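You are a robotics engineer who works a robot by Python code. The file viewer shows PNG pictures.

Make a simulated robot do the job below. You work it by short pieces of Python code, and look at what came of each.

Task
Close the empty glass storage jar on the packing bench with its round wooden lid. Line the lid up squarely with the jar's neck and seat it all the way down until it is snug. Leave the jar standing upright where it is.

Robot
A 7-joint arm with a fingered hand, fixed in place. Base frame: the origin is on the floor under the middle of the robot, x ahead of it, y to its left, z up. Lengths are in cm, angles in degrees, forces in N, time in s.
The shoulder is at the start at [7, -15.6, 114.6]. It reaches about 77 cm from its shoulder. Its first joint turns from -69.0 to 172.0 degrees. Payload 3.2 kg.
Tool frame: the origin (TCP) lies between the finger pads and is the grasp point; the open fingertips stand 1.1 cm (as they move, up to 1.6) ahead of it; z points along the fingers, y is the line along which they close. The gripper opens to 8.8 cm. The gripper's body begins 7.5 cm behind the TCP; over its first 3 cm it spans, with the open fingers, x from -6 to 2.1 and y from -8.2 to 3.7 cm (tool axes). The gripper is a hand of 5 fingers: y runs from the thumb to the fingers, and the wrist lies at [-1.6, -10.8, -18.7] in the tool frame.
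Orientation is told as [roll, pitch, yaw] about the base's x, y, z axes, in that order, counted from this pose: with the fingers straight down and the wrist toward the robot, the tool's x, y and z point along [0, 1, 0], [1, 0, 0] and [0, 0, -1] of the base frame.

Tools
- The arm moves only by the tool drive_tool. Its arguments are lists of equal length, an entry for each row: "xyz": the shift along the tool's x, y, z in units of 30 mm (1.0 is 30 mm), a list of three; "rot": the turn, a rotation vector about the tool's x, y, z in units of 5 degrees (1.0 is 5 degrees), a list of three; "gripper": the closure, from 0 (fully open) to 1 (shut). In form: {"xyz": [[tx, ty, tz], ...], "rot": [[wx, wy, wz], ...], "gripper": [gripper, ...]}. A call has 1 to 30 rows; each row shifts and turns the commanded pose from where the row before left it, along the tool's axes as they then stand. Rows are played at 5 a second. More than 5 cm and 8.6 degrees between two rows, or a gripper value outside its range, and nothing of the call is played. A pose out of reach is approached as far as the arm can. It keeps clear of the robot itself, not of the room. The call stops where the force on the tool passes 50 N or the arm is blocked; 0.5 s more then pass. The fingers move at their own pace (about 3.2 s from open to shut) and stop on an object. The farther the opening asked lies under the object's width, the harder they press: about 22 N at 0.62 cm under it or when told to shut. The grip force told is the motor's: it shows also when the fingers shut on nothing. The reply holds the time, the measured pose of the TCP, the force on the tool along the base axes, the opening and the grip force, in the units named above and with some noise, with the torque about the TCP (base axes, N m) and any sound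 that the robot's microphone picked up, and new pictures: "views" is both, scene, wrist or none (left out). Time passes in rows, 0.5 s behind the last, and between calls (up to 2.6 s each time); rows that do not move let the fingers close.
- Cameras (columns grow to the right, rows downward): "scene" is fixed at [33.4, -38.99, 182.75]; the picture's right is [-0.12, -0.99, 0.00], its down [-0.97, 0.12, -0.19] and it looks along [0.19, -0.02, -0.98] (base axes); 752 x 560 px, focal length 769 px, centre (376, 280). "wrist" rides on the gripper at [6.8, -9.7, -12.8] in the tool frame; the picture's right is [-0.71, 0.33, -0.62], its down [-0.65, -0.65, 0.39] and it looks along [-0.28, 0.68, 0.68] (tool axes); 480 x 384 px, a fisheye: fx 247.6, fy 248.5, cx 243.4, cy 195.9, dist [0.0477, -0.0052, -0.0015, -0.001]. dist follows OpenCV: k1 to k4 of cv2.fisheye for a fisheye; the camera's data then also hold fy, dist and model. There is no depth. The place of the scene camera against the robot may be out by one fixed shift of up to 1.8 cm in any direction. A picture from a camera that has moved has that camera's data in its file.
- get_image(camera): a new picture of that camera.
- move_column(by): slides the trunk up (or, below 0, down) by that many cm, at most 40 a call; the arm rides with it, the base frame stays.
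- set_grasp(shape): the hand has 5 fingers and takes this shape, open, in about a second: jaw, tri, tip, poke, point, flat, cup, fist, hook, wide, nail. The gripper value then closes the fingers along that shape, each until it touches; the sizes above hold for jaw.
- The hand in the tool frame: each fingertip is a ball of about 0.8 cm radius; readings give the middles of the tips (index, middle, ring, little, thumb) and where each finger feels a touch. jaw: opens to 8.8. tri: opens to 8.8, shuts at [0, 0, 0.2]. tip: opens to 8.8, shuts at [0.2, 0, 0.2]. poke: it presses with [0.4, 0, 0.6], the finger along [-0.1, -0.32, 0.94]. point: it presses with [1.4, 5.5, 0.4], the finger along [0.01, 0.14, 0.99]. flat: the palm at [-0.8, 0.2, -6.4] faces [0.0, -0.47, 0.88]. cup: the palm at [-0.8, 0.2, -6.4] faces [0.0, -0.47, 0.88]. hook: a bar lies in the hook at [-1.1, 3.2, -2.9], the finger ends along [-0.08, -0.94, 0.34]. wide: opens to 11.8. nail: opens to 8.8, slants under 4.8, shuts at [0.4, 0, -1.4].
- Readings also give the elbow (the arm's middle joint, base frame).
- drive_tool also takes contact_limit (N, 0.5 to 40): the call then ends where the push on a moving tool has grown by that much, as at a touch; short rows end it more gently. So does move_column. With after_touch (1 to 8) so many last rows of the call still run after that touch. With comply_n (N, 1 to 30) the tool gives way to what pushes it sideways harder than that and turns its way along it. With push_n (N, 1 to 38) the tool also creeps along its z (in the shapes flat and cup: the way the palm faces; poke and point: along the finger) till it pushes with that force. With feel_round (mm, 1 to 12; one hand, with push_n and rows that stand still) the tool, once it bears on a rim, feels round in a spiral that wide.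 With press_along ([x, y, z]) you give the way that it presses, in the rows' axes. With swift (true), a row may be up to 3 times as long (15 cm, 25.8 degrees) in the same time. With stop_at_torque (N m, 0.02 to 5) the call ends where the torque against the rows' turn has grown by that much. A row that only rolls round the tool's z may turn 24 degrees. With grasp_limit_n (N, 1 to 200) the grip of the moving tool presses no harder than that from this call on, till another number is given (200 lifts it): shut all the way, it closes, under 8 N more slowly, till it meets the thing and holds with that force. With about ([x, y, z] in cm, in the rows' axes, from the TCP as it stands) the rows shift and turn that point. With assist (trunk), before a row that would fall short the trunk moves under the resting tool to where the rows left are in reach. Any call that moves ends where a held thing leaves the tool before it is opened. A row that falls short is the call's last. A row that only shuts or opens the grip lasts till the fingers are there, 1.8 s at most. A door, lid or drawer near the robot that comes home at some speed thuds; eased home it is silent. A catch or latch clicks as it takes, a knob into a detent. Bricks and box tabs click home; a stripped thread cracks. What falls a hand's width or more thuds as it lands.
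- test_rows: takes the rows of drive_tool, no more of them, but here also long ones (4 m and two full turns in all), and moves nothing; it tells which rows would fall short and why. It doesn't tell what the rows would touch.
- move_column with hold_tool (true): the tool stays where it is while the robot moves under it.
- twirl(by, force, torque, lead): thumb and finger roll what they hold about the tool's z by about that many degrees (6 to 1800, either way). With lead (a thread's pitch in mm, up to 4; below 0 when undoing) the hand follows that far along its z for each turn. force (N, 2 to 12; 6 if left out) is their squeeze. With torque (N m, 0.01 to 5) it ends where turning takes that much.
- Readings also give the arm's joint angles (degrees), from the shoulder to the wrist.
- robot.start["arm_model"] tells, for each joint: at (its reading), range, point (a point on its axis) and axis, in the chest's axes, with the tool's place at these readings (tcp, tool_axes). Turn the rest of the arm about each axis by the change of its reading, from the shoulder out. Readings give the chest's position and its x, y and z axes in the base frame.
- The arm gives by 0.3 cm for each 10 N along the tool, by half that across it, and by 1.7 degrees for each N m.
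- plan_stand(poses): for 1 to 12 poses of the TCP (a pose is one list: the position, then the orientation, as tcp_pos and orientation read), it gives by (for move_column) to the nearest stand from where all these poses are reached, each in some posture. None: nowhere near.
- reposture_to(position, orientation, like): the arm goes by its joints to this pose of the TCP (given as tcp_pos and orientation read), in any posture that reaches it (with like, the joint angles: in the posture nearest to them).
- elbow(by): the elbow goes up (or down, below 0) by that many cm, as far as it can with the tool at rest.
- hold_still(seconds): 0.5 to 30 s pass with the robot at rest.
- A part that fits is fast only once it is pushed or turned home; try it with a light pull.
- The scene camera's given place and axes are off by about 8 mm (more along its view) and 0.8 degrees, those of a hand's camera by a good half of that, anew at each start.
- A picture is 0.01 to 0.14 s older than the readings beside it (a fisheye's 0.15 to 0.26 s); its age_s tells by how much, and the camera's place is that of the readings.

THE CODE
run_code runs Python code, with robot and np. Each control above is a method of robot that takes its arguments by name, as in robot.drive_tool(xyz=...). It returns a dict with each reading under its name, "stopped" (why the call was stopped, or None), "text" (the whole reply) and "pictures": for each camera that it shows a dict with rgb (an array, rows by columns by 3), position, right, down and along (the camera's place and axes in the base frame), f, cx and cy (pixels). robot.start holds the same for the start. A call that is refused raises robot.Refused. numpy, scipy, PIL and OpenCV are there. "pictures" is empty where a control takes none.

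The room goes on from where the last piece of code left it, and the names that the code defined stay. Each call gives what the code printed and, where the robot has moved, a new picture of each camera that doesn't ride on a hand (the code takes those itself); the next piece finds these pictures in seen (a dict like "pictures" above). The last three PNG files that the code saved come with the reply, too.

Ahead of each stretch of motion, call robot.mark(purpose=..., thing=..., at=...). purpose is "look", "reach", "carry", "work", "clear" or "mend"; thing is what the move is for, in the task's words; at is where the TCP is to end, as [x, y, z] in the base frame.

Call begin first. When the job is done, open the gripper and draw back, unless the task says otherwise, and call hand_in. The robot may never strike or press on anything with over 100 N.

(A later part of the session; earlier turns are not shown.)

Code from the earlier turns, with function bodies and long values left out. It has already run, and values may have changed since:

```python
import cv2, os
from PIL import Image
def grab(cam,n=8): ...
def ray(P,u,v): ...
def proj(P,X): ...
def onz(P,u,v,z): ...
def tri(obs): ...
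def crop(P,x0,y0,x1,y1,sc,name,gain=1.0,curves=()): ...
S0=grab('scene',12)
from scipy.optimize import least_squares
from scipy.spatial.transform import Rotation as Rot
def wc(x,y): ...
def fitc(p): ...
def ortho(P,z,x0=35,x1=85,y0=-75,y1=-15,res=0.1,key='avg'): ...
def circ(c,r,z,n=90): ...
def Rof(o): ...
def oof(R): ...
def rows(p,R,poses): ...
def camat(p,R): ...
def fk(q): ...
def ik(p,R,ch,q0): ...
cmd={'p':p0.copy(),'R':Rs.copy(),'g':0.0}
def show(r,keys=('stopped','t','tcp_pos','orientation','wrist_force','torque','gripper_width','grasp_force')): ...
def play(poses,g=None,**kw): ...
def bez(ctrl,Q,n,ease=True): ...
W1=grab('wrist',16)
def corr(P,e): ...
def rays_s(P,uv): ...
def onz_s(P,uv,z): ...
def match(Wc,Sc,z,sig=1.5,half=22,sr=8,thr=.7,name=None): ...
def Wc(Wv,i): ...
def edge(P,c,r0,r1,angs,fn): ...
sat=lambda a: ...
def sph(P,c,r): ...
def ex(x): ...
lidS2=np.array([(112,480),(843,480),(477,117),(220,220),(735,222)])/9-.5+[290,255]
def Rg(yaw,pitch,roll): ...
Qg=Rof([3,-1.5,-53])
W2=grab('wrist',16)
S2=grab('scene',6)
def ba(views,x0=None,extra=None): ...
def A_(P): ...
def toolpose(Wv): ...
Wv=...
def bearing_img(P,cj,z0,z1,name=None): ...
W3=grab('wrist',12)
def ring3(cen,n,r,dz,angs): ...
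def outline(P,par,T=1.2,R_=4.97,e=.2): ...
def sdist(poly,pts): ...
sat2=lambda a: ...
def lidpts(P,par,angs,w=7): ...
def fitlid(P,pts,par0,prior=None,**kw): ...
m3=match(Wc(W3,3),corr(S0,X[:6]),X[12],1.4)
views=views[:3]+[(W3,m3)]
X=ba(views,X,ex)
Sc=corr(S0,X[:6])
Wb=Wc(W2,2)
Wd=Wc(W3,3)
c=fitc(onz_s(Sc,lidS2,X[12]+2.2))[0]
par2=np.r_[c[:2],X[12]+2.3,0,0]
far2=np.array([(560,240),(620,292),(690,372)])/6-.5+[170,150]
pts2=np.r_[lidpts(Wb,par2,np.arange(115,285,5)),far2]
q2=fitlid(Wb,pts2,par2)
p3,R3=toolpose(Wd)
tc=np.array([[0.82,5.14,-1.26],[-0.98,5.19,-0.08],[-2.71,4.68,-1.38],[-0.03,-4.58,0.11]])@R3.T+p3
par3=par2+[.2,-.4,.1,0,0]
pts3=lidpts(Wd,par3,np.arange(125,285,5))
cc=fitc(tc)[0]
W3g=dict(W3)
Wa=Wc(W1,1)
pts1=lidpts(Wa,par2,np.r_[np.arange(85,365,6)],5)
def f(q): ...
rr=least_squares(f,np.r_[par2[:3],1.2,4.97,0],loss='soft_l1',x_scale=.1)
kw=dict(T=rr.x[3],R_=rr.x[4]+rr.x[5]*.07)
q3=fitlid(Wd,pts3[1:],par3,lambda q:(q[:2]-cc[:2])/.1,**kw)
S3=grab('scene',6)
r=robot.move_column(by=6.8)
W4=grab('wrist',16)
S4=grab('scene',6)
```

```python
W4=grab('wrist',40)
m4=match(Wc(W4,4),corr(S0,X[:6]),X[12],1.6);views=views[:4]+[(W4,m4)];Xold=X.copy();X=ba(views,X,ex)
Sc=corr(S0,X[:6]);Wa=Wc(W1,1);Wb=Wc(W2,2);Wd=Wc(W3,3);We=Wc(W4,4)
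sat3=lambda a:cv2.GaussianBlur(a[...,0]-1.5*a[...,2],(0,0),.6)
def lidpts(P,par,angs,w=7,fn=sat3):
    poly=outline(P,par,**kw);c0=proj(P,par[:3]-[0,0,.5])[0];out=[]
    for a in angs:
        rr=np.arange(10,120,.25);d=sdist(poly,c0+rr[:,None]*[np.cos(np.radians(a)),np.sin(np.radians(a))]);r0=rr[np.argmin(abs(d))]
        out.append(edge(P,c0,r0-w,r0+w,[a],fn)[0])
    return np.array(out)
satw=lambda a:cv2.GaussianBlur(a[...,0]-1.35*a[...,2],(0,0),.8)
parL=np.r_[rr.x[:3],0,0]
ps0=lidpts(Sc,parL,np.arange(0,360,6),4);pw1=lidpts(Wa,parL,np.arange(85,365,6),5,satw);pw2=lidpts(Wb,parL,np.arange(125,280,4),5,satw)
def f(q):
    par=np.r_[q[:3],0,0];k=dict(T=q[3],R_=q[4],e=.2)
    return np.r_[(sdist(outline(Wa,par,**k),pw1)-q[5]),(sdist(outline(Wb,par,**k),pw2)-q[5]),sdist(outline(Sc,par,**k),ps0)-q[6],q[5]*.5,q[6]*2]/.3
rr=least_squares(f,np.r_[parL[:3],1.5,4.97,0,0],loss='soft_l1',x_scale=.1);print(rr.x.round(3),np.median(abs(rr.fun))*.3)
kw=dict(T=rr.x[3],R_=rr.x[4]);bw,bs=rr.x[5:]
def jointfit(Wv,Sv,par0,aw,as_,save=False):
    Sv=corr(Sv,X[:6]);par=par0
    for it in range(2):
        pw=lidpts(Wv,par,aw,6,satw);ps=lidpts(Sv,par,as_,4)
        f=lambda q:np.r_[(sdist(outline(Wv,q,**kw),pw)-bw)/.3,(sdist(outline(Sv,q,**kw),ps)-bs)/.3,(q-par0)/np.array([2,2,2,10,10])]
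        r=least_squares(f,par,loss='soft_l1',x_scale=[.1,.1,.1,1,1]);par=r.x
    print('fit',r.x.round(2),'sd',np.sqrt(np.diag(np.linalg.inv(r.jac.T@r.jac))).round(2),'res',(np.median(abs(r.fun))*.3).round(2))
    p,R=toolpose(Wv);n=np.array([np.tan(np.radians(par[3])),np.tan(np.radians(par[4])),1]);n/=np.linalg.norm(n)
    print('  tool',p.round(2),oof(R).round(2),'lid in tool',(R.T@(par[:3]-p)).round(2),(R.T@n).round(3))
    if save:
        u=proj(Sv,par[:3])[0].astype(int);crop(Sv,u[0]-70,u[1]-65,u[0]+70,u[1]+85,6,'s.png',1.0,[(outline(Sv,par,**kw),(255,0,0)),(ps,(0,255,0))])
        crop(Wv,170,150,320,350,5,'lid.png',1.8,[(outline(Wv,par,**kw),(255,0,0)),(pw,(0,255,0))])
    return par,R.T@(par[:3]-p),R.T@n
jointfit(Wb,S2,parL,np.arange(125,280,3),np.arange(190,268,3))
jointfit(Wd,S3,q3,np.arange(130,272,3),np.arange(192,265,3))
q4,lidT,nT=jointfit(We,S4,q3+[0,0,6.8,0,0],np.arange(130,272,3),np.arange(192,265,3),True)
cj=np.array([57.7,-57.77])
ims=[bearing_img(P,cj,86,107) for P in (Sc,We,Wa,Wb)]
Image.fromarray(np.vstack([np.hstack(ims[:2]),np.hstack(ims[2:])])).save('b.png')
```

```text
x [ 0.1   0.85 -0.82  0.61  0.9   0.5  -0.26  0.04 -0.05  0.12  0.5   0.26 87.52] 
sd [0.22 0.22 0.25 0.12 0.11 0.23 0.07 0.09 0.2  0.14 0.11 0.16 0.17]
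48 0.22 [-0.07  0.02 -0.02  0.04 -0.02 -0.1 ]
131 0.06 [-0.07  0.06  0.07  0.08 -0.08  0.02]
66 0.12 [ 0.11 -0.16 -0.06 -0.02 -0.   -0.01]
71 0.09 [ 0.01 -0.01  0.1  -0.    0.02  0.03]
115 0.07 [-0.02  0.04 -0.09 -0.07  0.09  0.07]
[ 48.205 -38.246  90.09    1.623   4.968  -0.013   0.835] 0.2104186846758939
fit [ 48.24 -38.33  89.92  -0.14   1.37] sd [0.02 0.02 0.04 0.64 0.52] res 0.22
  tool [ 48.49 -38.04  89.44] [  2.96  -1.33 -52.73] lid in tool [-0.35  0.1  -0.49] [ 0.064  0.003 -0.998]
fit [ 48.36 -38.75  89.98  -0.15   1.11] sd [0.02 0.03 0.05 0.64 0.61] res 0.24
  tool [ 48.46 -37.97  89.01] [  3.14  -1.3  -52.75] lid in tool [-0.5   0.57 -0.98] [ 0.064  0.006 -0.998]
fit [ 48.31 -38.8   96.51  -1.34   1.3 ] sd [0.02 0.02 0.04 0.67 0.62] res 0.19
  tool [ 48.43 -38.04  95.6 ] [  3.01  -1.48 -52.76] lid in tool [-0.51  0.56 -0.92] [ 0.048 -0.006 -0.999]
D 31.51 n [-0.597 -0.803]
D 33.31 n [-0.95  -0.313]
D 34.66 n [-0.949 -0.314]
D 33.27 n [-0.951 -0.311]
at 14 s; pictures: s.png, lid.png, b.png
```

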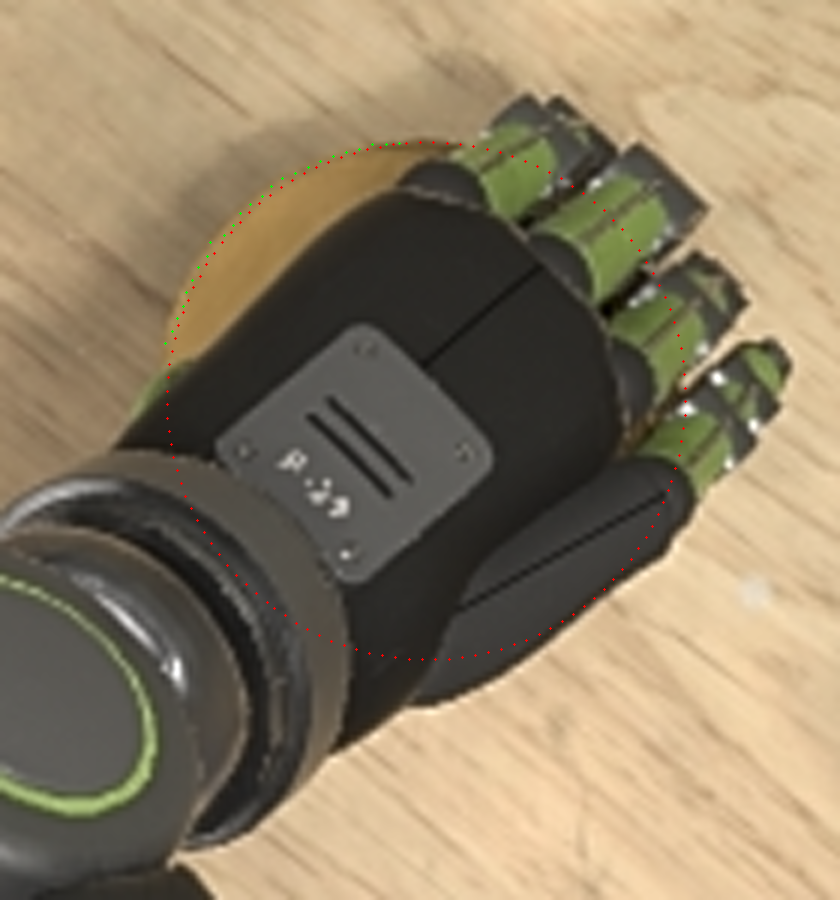

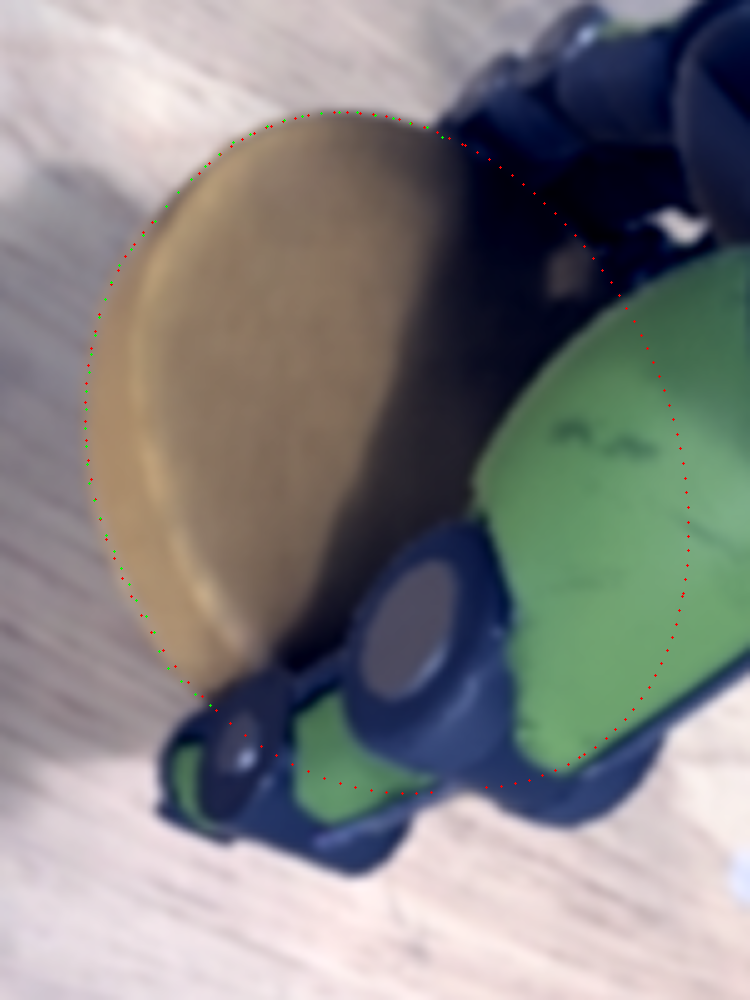

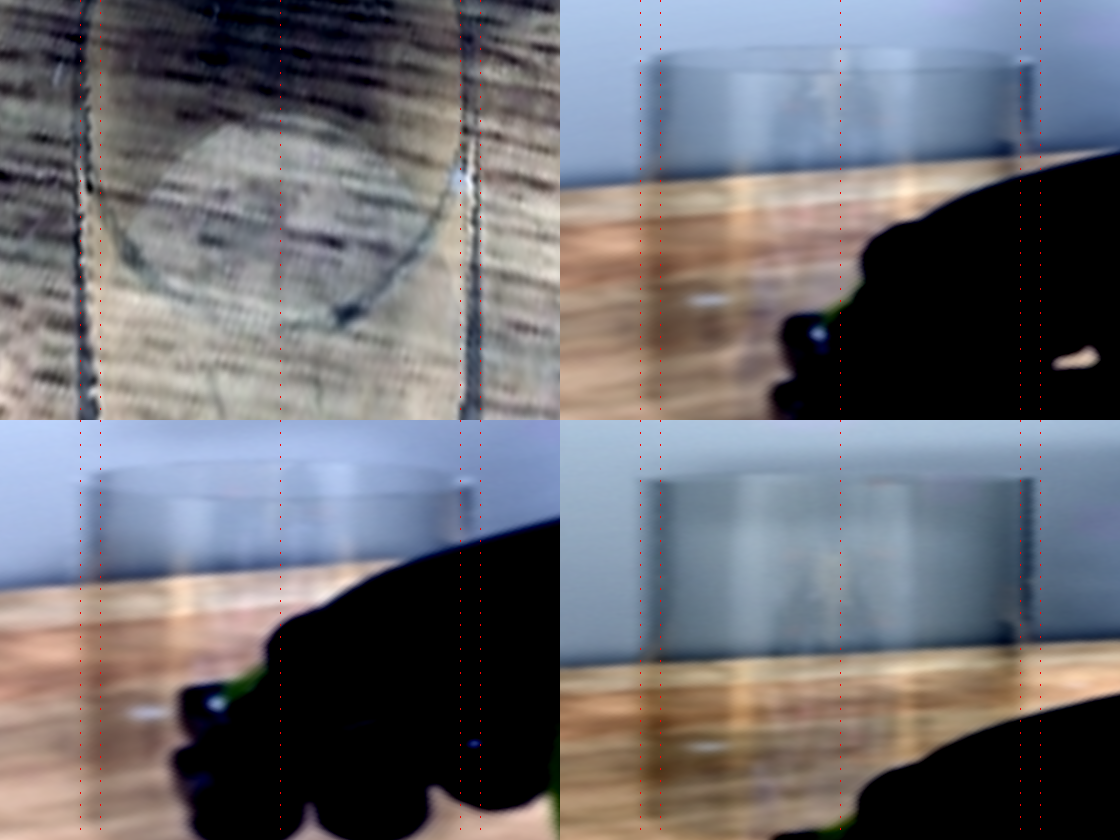

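```python
J=np.array([57.73,-57.74]);pa=np.array([57.85,-57.1,106.7])
path=bez([[48.4,-38.2,109],[49.5,-40.5,110],[57.3,-56,108.8],pa],Qg,14)
for p,_ in path: print(p.round(1),(np.linalg.norm(p[:2]-J)-4.9-7.8).round(1),(p[2]-1.5-104.05).round(1))
x,ro=rows(cmd['p'],cmd['R'],path);t=robot.test_rows(xyz=x,rot=ro,gripper=[.3]*len(x));print(t['text'])
ok=all((np.linalg.norm(p[:2]-J)-12.7>1.5) or (p[2]>106.6) for p,_ in path) and 'every row' in t['text']
if ok:
    robot.mark(purpose='carry',thing='round wooden lid',at=pa.tolist())
    r=play(path+[path[-1]]*2);print(r['text']);r5=r
    W5=grab('wrist',30);S5=grab('scene',6)
    crop(W5,0,0,480,384,3,'w.png',1.0,[(proj(Wc(W5,5),circ(J,4.85,zz,40)),(255,0,0)) for zz in (104.05,87.5)])
```

```text
[ 48.4 -38.2  96.7] 9.0 -8.9
[ 48.4 -38.2  98.2] 8.9 -7.4
[ 48.5 -38.3 100.1] 8.8 -5.4
[ 48.6 -38.7 102.4] 8.4 -3.1
[ 49.1 -39.5 104.9] 7.5 -0.7
[ 49.9 -41.3 107. ] 5.5 1.4
[ 51.2 -43.7 108.1] 2.8 2.6
[ 52.5 -46.4 108.6] -0.2 3.0
[ 53.8 -48.9 108.6] -3.0 3.1
[ 54.9 -51.3 108.5] -5.7 2.9
[ 56.  -53.4 108.1] -8.0 2.6
[ 56.8 -55.1 107.7] -9.9 2.2
[ 57.5 -56.4 107.3] -11.3 1.7
[ 57.8 -57.1 106.7] -12.0 1.2
every row is in reach
fingertips at the last pose, as now bent (base frame): [[61.9, -61.0, 107.7], [60.5, -62.2, 107.1], [58.9, -63.1, 107.3], [57.0, -63.8, 109.0], [54.7, -52.9, 106.6]]
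t: 18.6
tcp_pos: [58.02, -56.94, 106.83]
orientation: [3.0, -1.5, -53.1]
wrist_force: [-0.4, -0.4, 0.1]
mean force: [0.27, 0.18, -0.71]
torque: [-0.03, -0.03, 0.02]
gripper_width: 9.16
grasp_force: 21.9
shape: wide
fingertips: [[0.95, 5.64, -0.68], [-1.02, 5.82, -0.09], [-2.79, 5.51, -0.37], [-4.57, 4.94, -2.14], [-0.01, -5.1, 0.13]]
touch: [[0.72, 5.1, -1.24], [-1.07, 5.26, -0.09], [-2.55, 4.69, -1.35], -, [-0.07, -4.62, 0.14]]
joint angles: [108.4, 58.0, 60.7, 38.5, 86.1, 55.4, -141.5]
elbow: [21.95, -35.34, 124.7]
joints allow a turn about the tool's z of: [20.0, -20.0]
trunk travel left (down, up): [-83.9, 0.1]
chest position: [-0.01, -0.36, 121.37]
chest axes: [[1.0, 0.0, -0.0009], [0.0, 1.0, 0.0022], [0.0009, -0.0022, 1.0]]
at 19 s; pictures: scene, w.png
```

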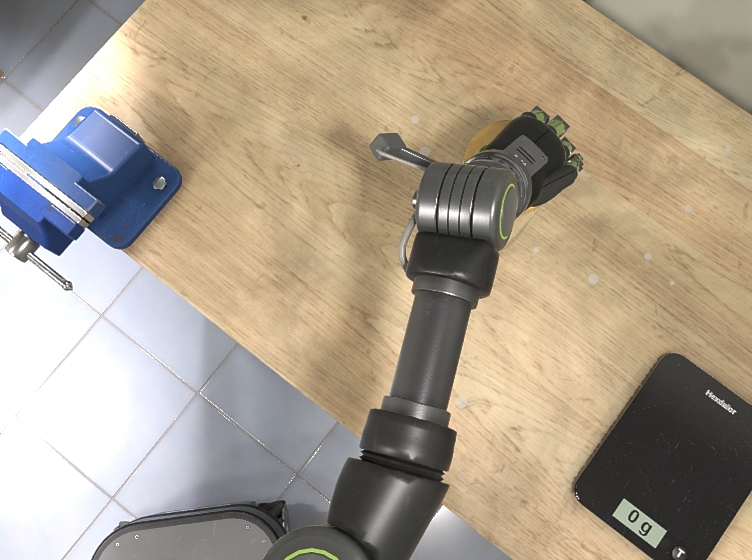

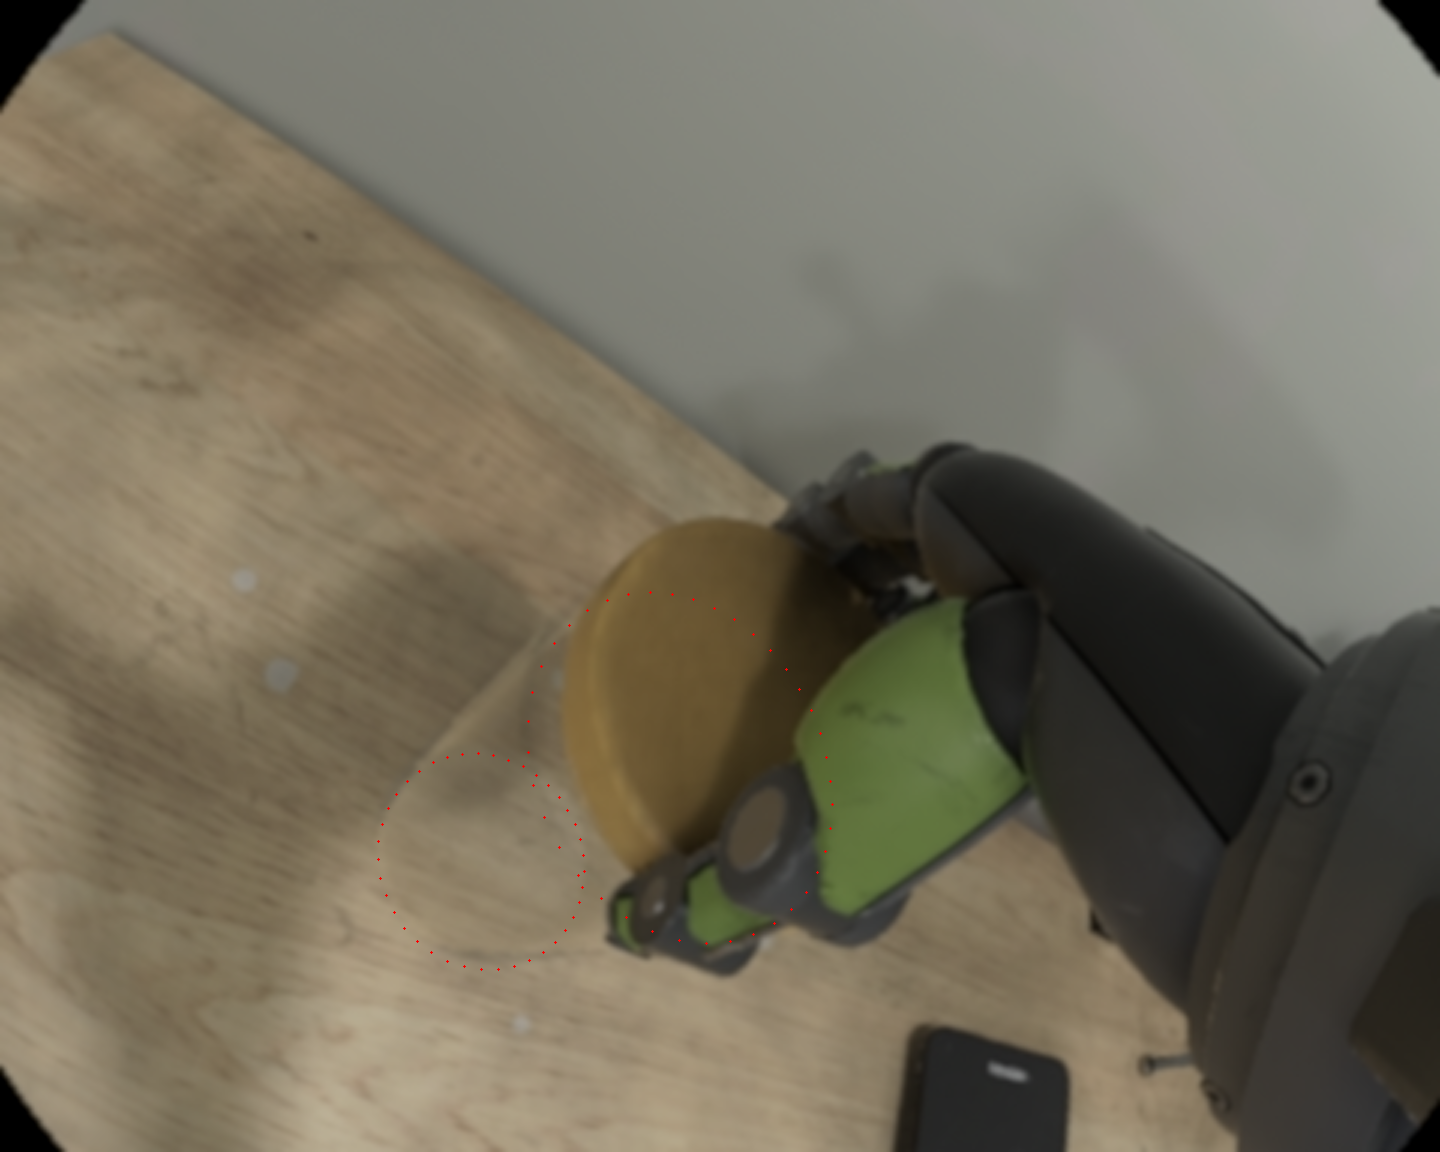

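```python
m5=match(Wc(W5,5),corr(S0,X[:6]),X[12],1.7);views=views[:5]+[(W5,m5)];Xold=X.copy();X=ba(views,X,ex)
Sold=corr(S0,Xold[:6]);Sc=corr(S0,X[:6]);Wf=Wc(W5,5);We=Wc(W4,4);Wb=Wc(W2,2)
J=onz_s(Sc,proj(Sold,np.r_[J,Xold[12]]),X[12])[0,:2];print('J',J)
q5,l5,n5=jointfit(Wf,S5,np.r_[J,107.8,0,0],np.arange(130,272,3),np.arange(192,262,3),True)
ims=[bearing_img(P,J,86,107) for P in (Sc,We,Wf,Wb)]
Image.fromarray(np.vstack([np.hstack(ims[:2]),np.hstack(ims[2:])])).save('b.png')
crop(W5,110,160,270,340,6,'lid.png',4,[(proj(Wf,circ(J,4.85,zz,60)),(255,0,0)) for zz in (X[12]+16.53,X[12])]+[(outline(Wf,q5,**kw),(0,255,0))])
```

```text
x [ 0.38  1.15 -0.73  0.8   0.69  0.35 -0.24  0.08 -0.12  0.24  0.39  0.17 87.55] 
sd [0.19 0.18 0.2  0.09 0.1  0.16 0.07 0.08 0.18 0.11 0.09 0.12 0.15]
48 0.22 [-0.07  0.01 -0.04  0.04 -0.01 -0.09]
131 0.06 [-0.06  0.05  0.09  0.09 -0.1   0.01]
66 0.12 [ 0.1  -0.19 -0.05 -0.02 -0.03 -0.03]
71 0.09 [-0.01 -0.03  0.1  -0.01 -0.    0.01]
115 0.08 [-0.03  0.02 -0.08 -0.07  0.06  0.06]
54 0.1 [ 0.02  0.06 -0.02  0.01  0.08  0.03]
J [ 57.7922972  -57.62441268]
fit [ 57.78 -57.81 107.69  -1.64   2.36] sd [0.02 0.02 0.04 0.63 0.64] res 0.24
  tool [ 57.97 -57.1  106.74] [  3.05  -1.73 -53.12] lid in tool [-0.53  0.48 -0.97] [ 0.055 -0.02  -0.998]
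D 31.61 n [-0.582 -0.813]
D 33.25 n [-0.948 -0.317]
D 12.56 n [-0.997 -0.079]
D 33.21 n [-0.949 -0.315]
at 19 s; pictures: s.png, b.png, lid.png
```

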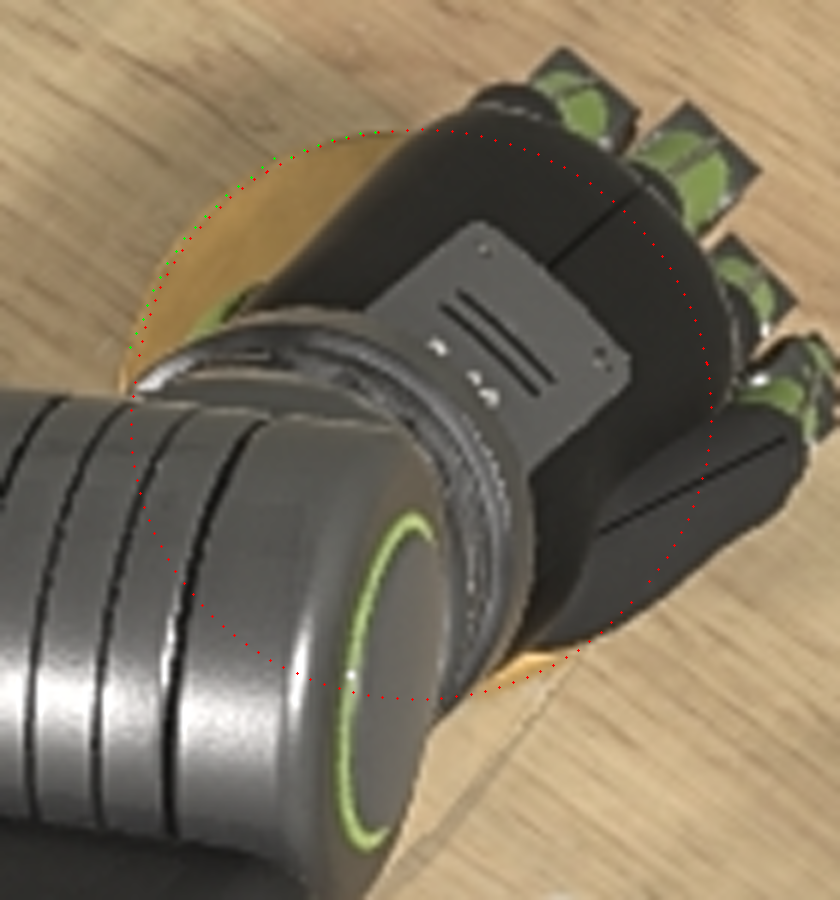

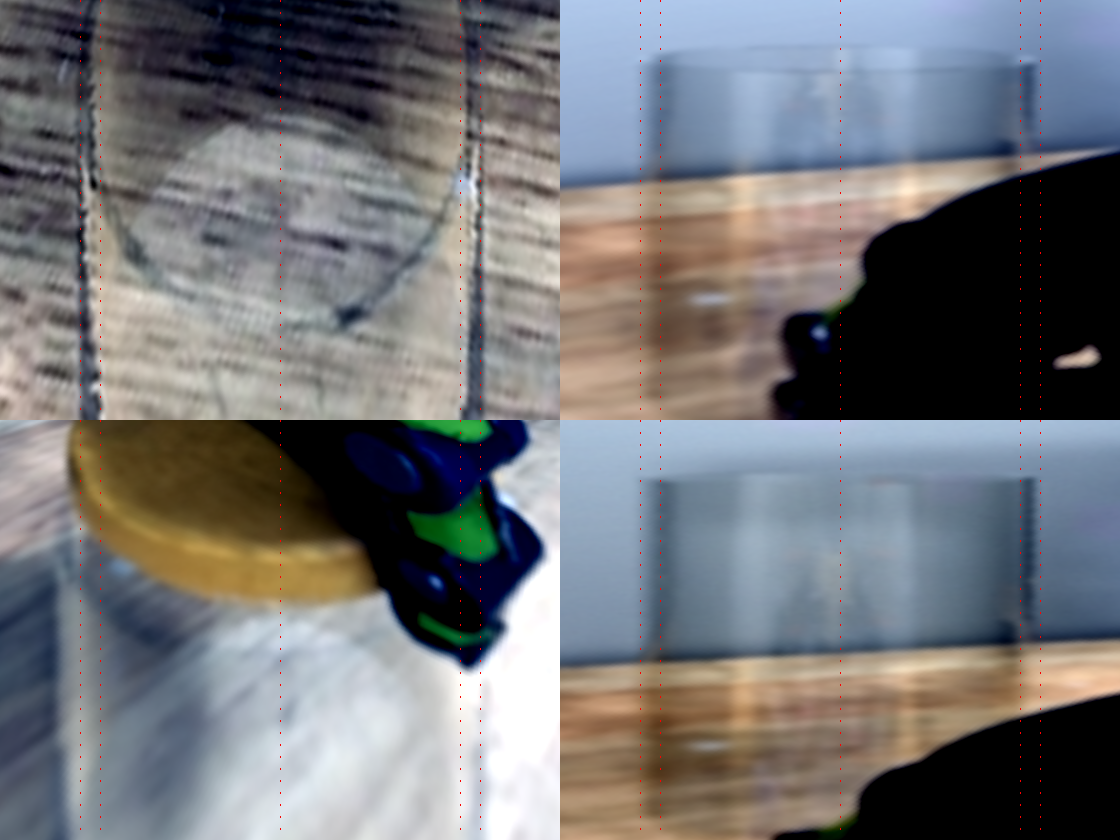

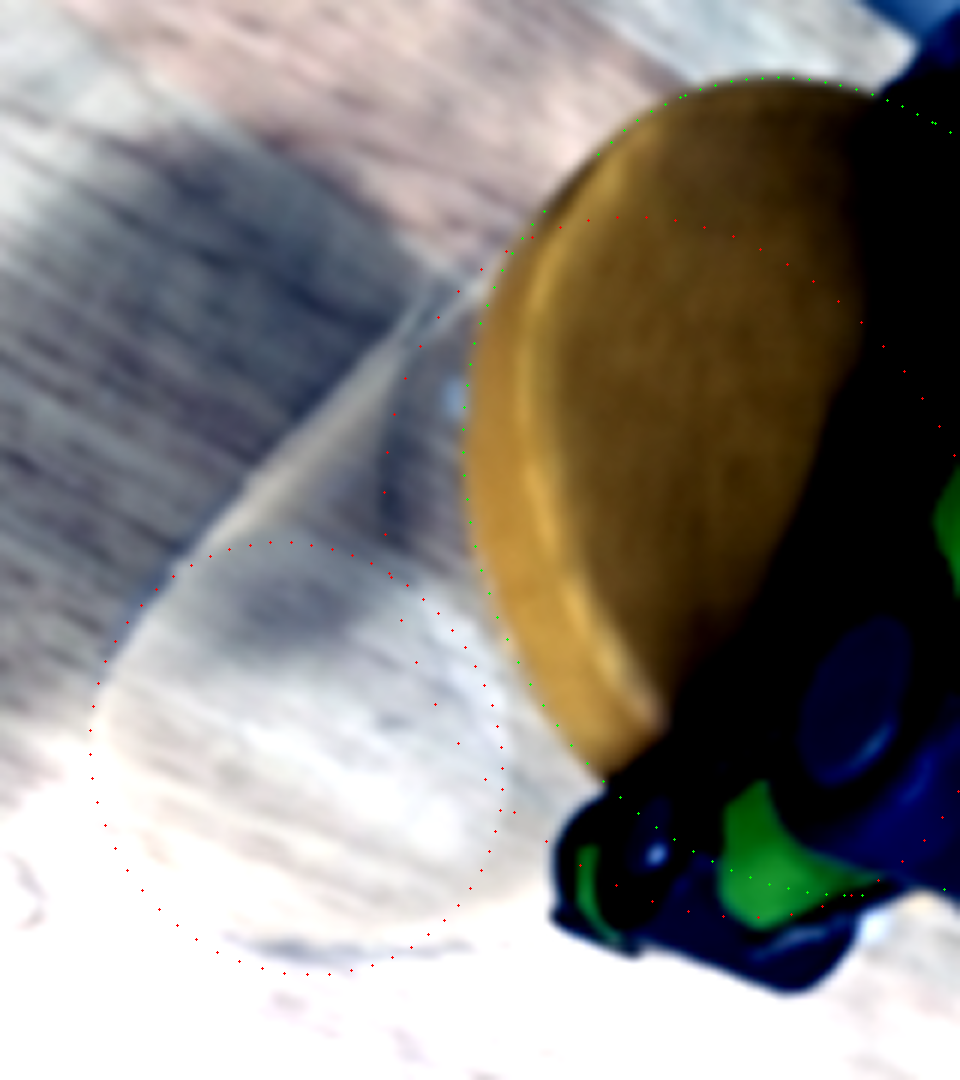

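```python
Qp=Rot.from_rotvec([.8,1.05,0],degrees=True).as_matrix()@Qg
plugT=np.array([-.6,.5,1.3])
p=cmd['p']+Qg@plugT-Qp@plugT+[0,.12,0];print(p,oof(Qp))
robot.mark(purpose='carry',thing='round wooden lid',at=[p[0],p[1],104.6])
zs=[106.35,106.0,105.75,105.55,105.35,105.15,104.95,104.75,104.55,104.35]
r=play([(np.r_[p[:2],z],Qp) for z in zs],contact_limit=4);print(r['text']);r6=r
W6=grab('wrist',20);S6=grab('scene',6)
m6=match(Wc(W6,6),corr(S0,X[:6]),X[12],1.7);views=views[:6]+[(W6,m6)];Xold=X.copy();X=ba(views,X,ex)
Sold=corr(S0,Xold[:6]);Sc=corr(S0,X[:6]);J=onz_s(Sc,proj(Sold,np.r_[J,Xold[12]]),X[12])[0,:2];print('J',J)
Wg=Wc(W6,6);q6,l6,n6=jointfit(Wg,S6,np.r_[J,r['tcp_pos'][2]+1,0,0],np.arange(130,272,3),np.arange(192,262,3),True)
crop(W6,110,160,270,340,6,'lid.png',3,[(proj(Wg,circ(J,4.85,zz,60)),(255,0,0)) for zz in (X[12]+16.53,X[12])]+[(outline(Wg,q6,**kw),(0,255,0))])
```

```text
[ 57.87419453 -56.99843393 106.70819759] [  2.64291116  -0.22916491 -52.99461145]
t: 20.7
tcp_pos: [57.83, -56.78, 105.57]
orientation: [2.6, -0.2, -53.1]
wrist_force: [0.8, -0.1, 1.1]
torque: [0.08, 0.01, 0.0]
gripper_width: 9.89
grasp_force: 21.5
shape: wide
fingertips: [[0.89, 5.59, -0.53], [-1.05, 5.71, -0.19], [-2.81, 5.5, -0.26], [-4.57, 4.94, -2.14], [-0.02, -5.16, 0.06]]
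touch: [[0.77, 5.0, -1.17], [-1.02, 5.11, -0.12], [-2.56, 4.66, -1.42], -, [-0.07, -4.67, 0.17]]
joint angles: [106.1, 56.8, 61.2, 36.1, 88.2, 55.4, -142.9]
elbow: [22.28, -35.04, 124.42]
joints allow a turn about the tool's z of: [20.0, -10.0]
trunk travel left (down, up): [-83.9, 0.1]
chest position: [-0.04, -0.33, 121.36]
chest axes: [[1.0, 0.0, -0.0006], [0.0, 1.0, 0.0019], [0.0006, -0.0019, 1.0]]
stopped in row 8: the force on the tool changed by as much as was asked; the commanded pose now lies on the row's line, as far along as the tool got
x [ 0.4   1.32 -0.61  0.89  0.65  0.34 -0.23  0.1  -0.15  0.28  0.36  0.18 87.61] 
sd [0.18 0.16 0.19 0.08 0.09 0.14 0.07 0.08 0.18 0.09 0.08 0.1  0.15]
48 0.22 [-0.07  0.02 -0.03  0.04  0.   -0.09]
131 0.06 [-0.07  0.06  0.08  0.09 -0.1  -0.  ]
66 0.12 [ 0.1  -0.19 -0.07 -0.03 -0.03 -0.04]
71 0.09 [-0.01 -0.03  0.09 -0.01 -0.    0.  ]
115 0.08 [-0.03  0.02 -0.09 -0.08  0.06  0.05]
54 0.11 [ 0.    0.08 -0.04 -0.    0.07  0.04]
58 0.08 [ 0.03 -0.03  0.05  0.04  0.    0.05]
J [ 57.76722168 -57.53293185]
fit [ 57.56 -57.53 106.46  -0.23   1.26] sd [0.02 0.02 0.04 0.63 0.66] res 0.2
  tool [ 57.78 -56.88 105.53] [  2.63  -0.34 -53.14] lid in tool [-0.52  0.39 -0.96] [ 0.056 -0.014 -0.998]
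at 21 s; pictures: scene, s.png, lid.png
```

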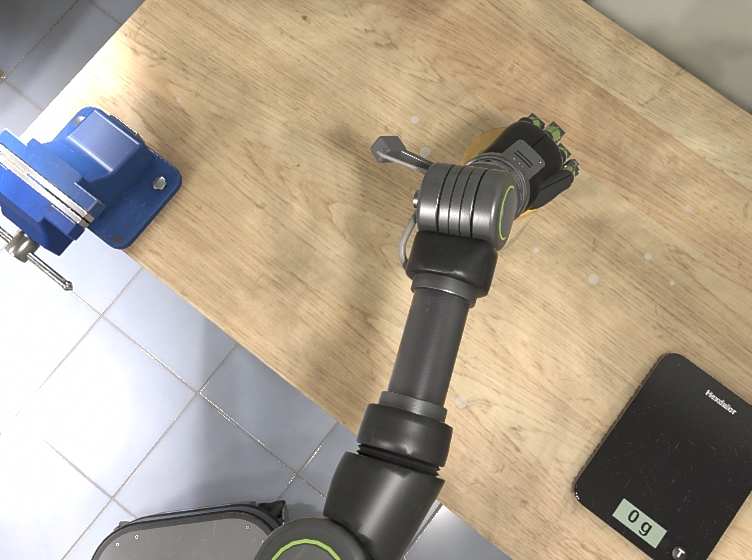

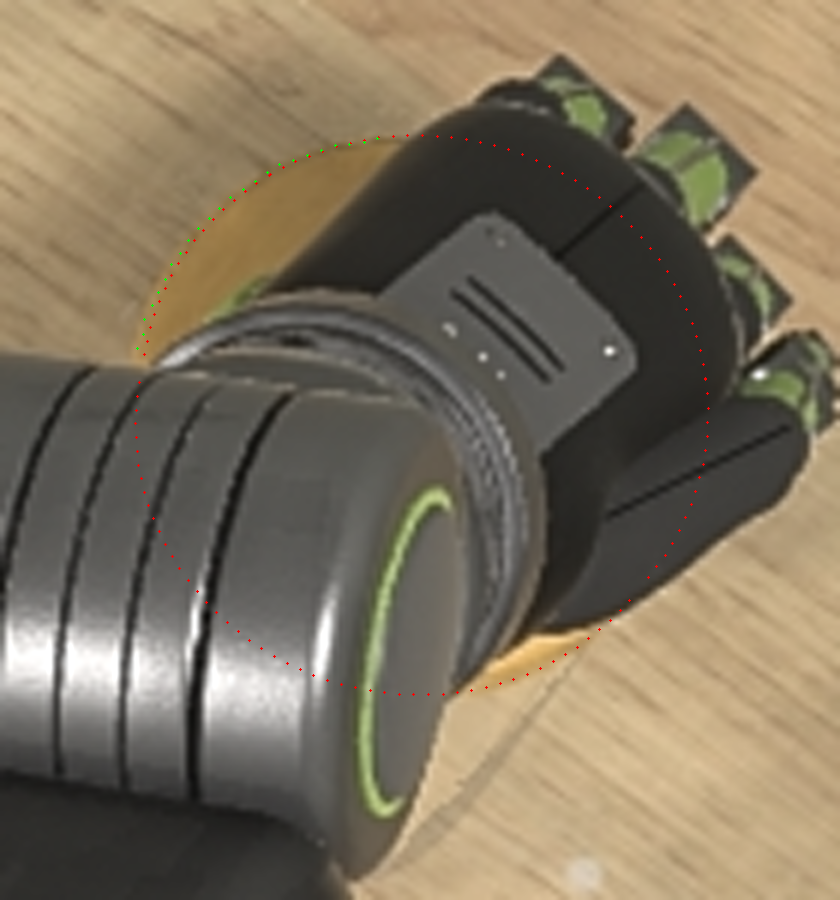

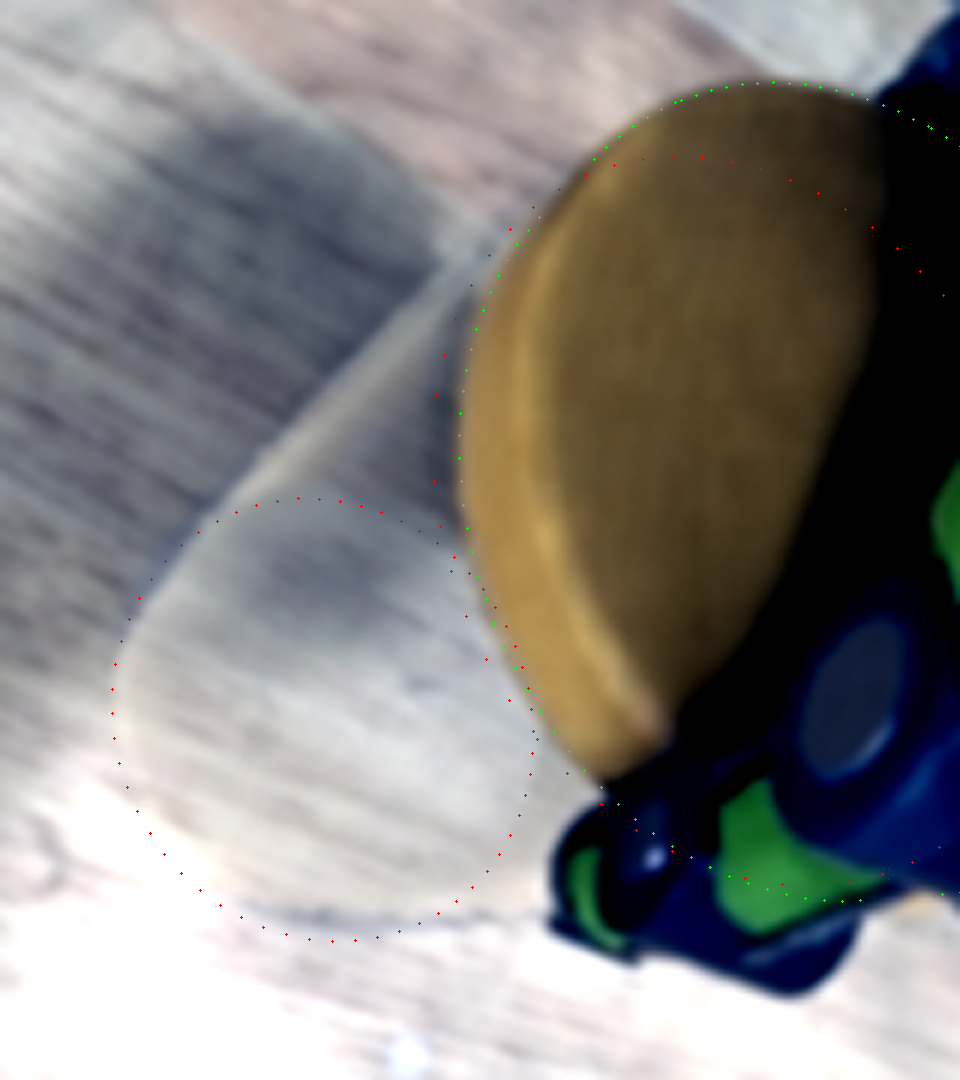

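```python
cmd['R']=Qp;cmd['p']=np.r_[p[:2],105.55]
p=cmd['p']+[.16,-.1,0]
robot.mark(purpose='work',thing='round wooden lid',at=[p[0],p[1],104.6])
r=play([(p,Qp)]+[(p-[0,0,d],Qp) for d in np.arange(.1,1.41,.1)],contact_limit=12);print(r['text']);r7=r
def check(r,gain=3):
    global Wv,Sv,Wg,qq
    Wv=grab('wrist',16);Sv=grab('scene',5)
    a,b=match(corr(Wv,X[6:12]),Sc,X[12],1.7);Pw=onz_s(Sc,a,X[12])
    e=least_squares(lambda e:np.r_[(proj(corr(Wv,X[6:12]+e),Pw)-b).ravel()/.25,e/.1],np.zeros(6),loss='soft_l1').x
    Wg=corr(Wv,X[6:12]+e);qq,_,_=jointfit(Wg,Sv,np.r_[J,r['tcp_pos'][2]+1,0,0],np.arange(130,272,3),np.arange(192,262,3),True)
    crop(Wv,110,160,270,340,6,'lid.png',gain,[(proj(Wg,circ(J,4.85,zz,60)),(255,0,0)) for zz in (X[12]+16.53,X[12])]+[(outline(Wg,qq,**kw),(0,255,0))])
check(r)
```

```text
t: 23.4
tcp_pos: [57.96, -56.86, 105.54]
orientation: [2.8, 0.1, -53.1]
wrist_force: [0.2, 0.5, 4.2]
torque: [0.06, 0.11, 0.05]
gripper_width: 9.95
grasp_force: 21.6
shape: wide
fingertips: [[1.0, 5.49, -0.47], [-1.05, 5.71, -0.19], [-2.81, 5.5, -0.26], [-4.57, 4.94, -2.14], [-0.02, -5.16, 0.06]]
touch: [[0.68, 5.02, -1.16], [-0.98, 5.12, -0.06], [-2.61, 4.71, -1.41], -, [-0.15, -4.66, 0.06]]
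joint angles: [104.5, 55.1, 62.1, 32.5, 90.1, 55.4, -145.0]
elbow: [23.15, -34.67, 124.05]
joints allow a turn about the tool's z of: [10.0, -10.0]
trunk travel left (down, up): [-83.9, 0.1]
chest position: [-0.11, -0.27, 121.46]
chest axes: [[1.0, 0.0, -0.0001], [0.0, 1.0, 0.0016], [0.0001, -0.0016, 1.0]]
stopped in row 11: the force on the tool changed by as much as was asked; the commanded pose now lies on the row's line, as far along as the tool got
fit [ 57.74 -57.6  106.39   1.04   0.51] sd [0.02 0.02 0.04 0.66 0.68] res 0.33
  tool [ 57.97 -56.96 105.41] [  2.92   0.18 -53.11] lid in tool [-0.52  0.38 -1.  ] [ 0.071  0.001 -0.997]
at 23 s; pictures: scene, s.png, lid.png
```

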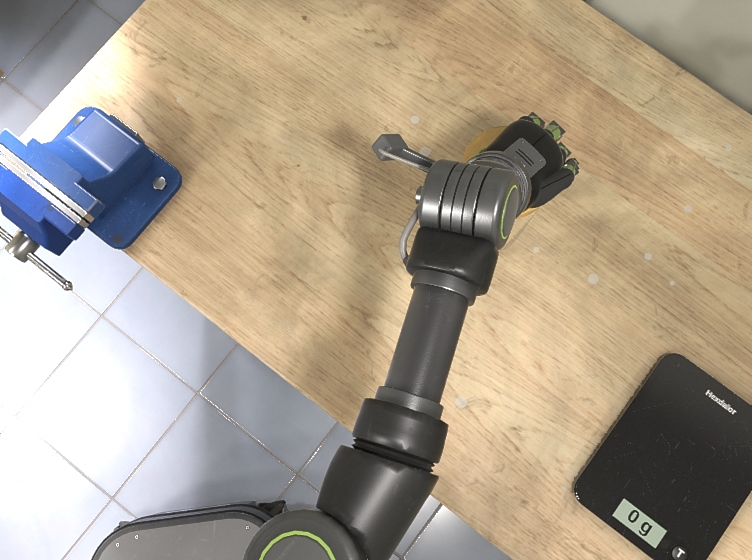

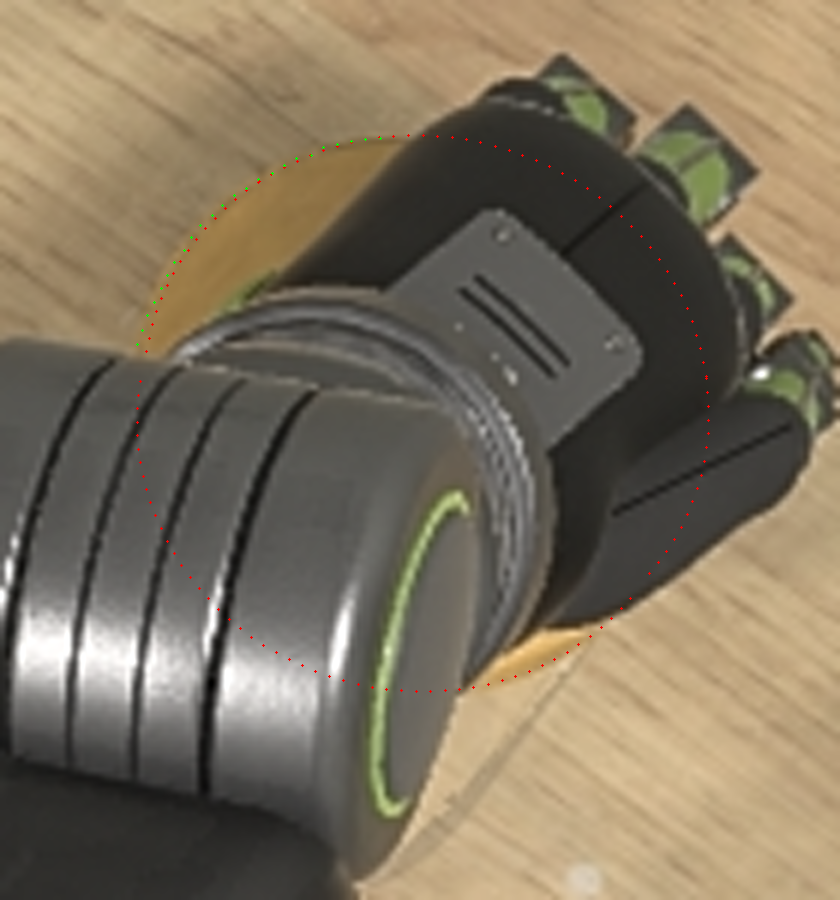

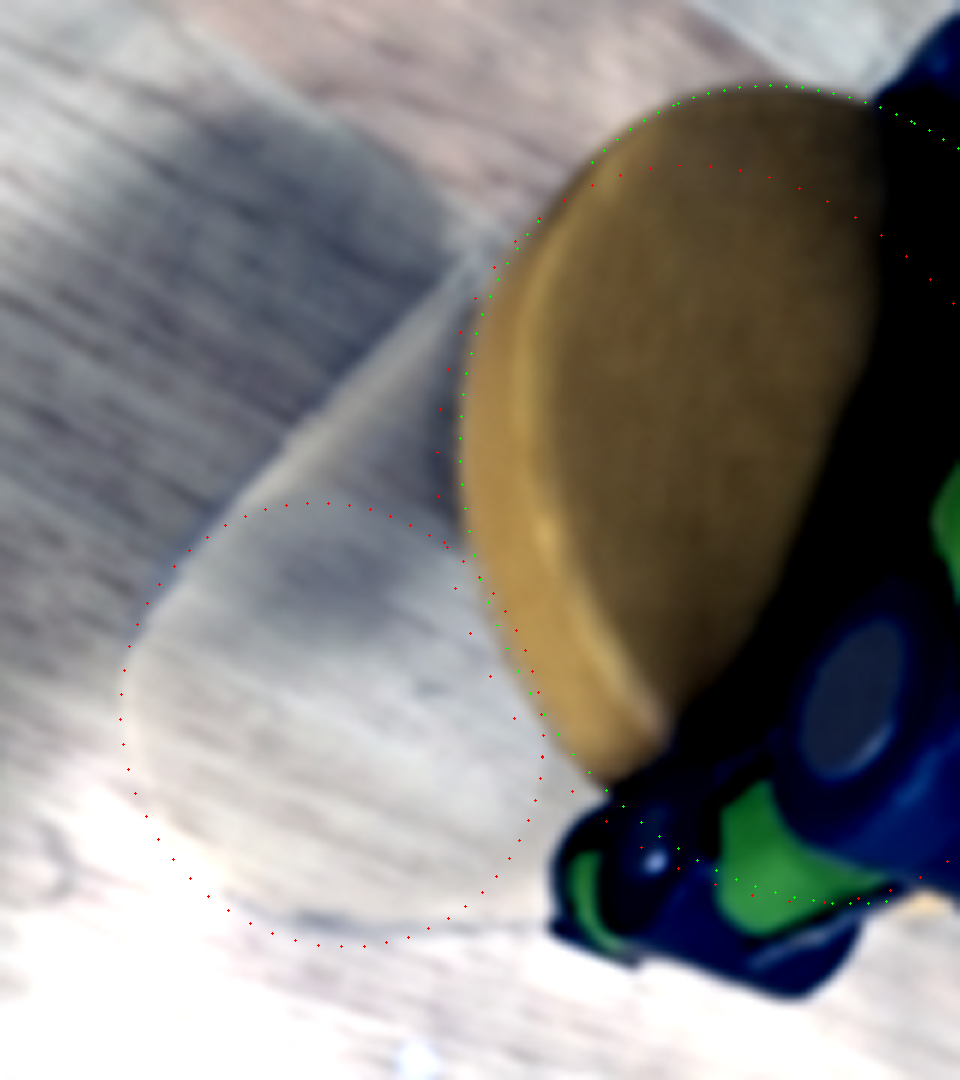

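```python
robot.mark(purpose='work',thing='round wooden lid',at=[58.0,-57.0,104.6])
dn=(Qp.T@np.array([0,0,-1.])).tolist()
r=robot.drive_tool(xyz=[[0,0,0]]*5,rot=[[0,0,0]]*5,gripper=[.3]*5,push_n=25,feel_round=3.5,press_along=dn);print(r['text']);r8=r
check(r)
```

```text
t: 27.5
tcp_pos: [58.33, -56.98, 104.25]
orientation: [3.3, -2.4, -55.9]
wrist_force: [1.0, 0.5, 1.8]
mean force: [0.6, -0.47, 9.8]
torque: [0.07, 0.03, 0.02]
gripper_width: 10.16
grasp_force: 21.5
shape: wide
fingertips: [[1.03, 5.7, -0.56], [-1.06, 5.87, -0.13], [-2.88, 5.85, -0.43], [-4.57, 4.94, -2.14], [-0.12, -5.09, 0.1]]
touch: [[0.84, 5.17, -1.53], [-0.89, 5.3, 0.02], [-2.75, 4.89, -1.71], -, [-0.18, -4.47, 0.15]]
joint angles: [104.9, 56.4, 58.5, 37.6, 86.1, 52.0, -135.8]
elbow: [22.55, -34.99, 124.0]
joints allow a turn about the tool's z of: [20.0, -20.0]
the tool went since the first touch: [0.46, -0.11, -1.24]
trunk travel left (down, up): [-83.9, 0.1]
chest position: [-0.14, -0.32, 121.44]
chest axes: [[1.0, 0.0, 0.0002], [0.0, 1.0, 0.002], [-0.0002, -0.002, 1.0]]
heard: snap
stopped in row 5: it sank and bears again, or is held from two sides; the commanded pose is now the measured one
fit [ 58.05 -57.84 105.57  -0.19  -0.72] sd [0.02 0.02 0.04 0.56 0.59] res 0.18
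  tool [ 58.3  -56.98 104.16] [  3.18  -2.66 -55.97] lid in tool [-0.6   0.64 -1.42] [ 0.046  0.055 -0.997]
at 27 s; pictures: scene, s.png, lid.png
```

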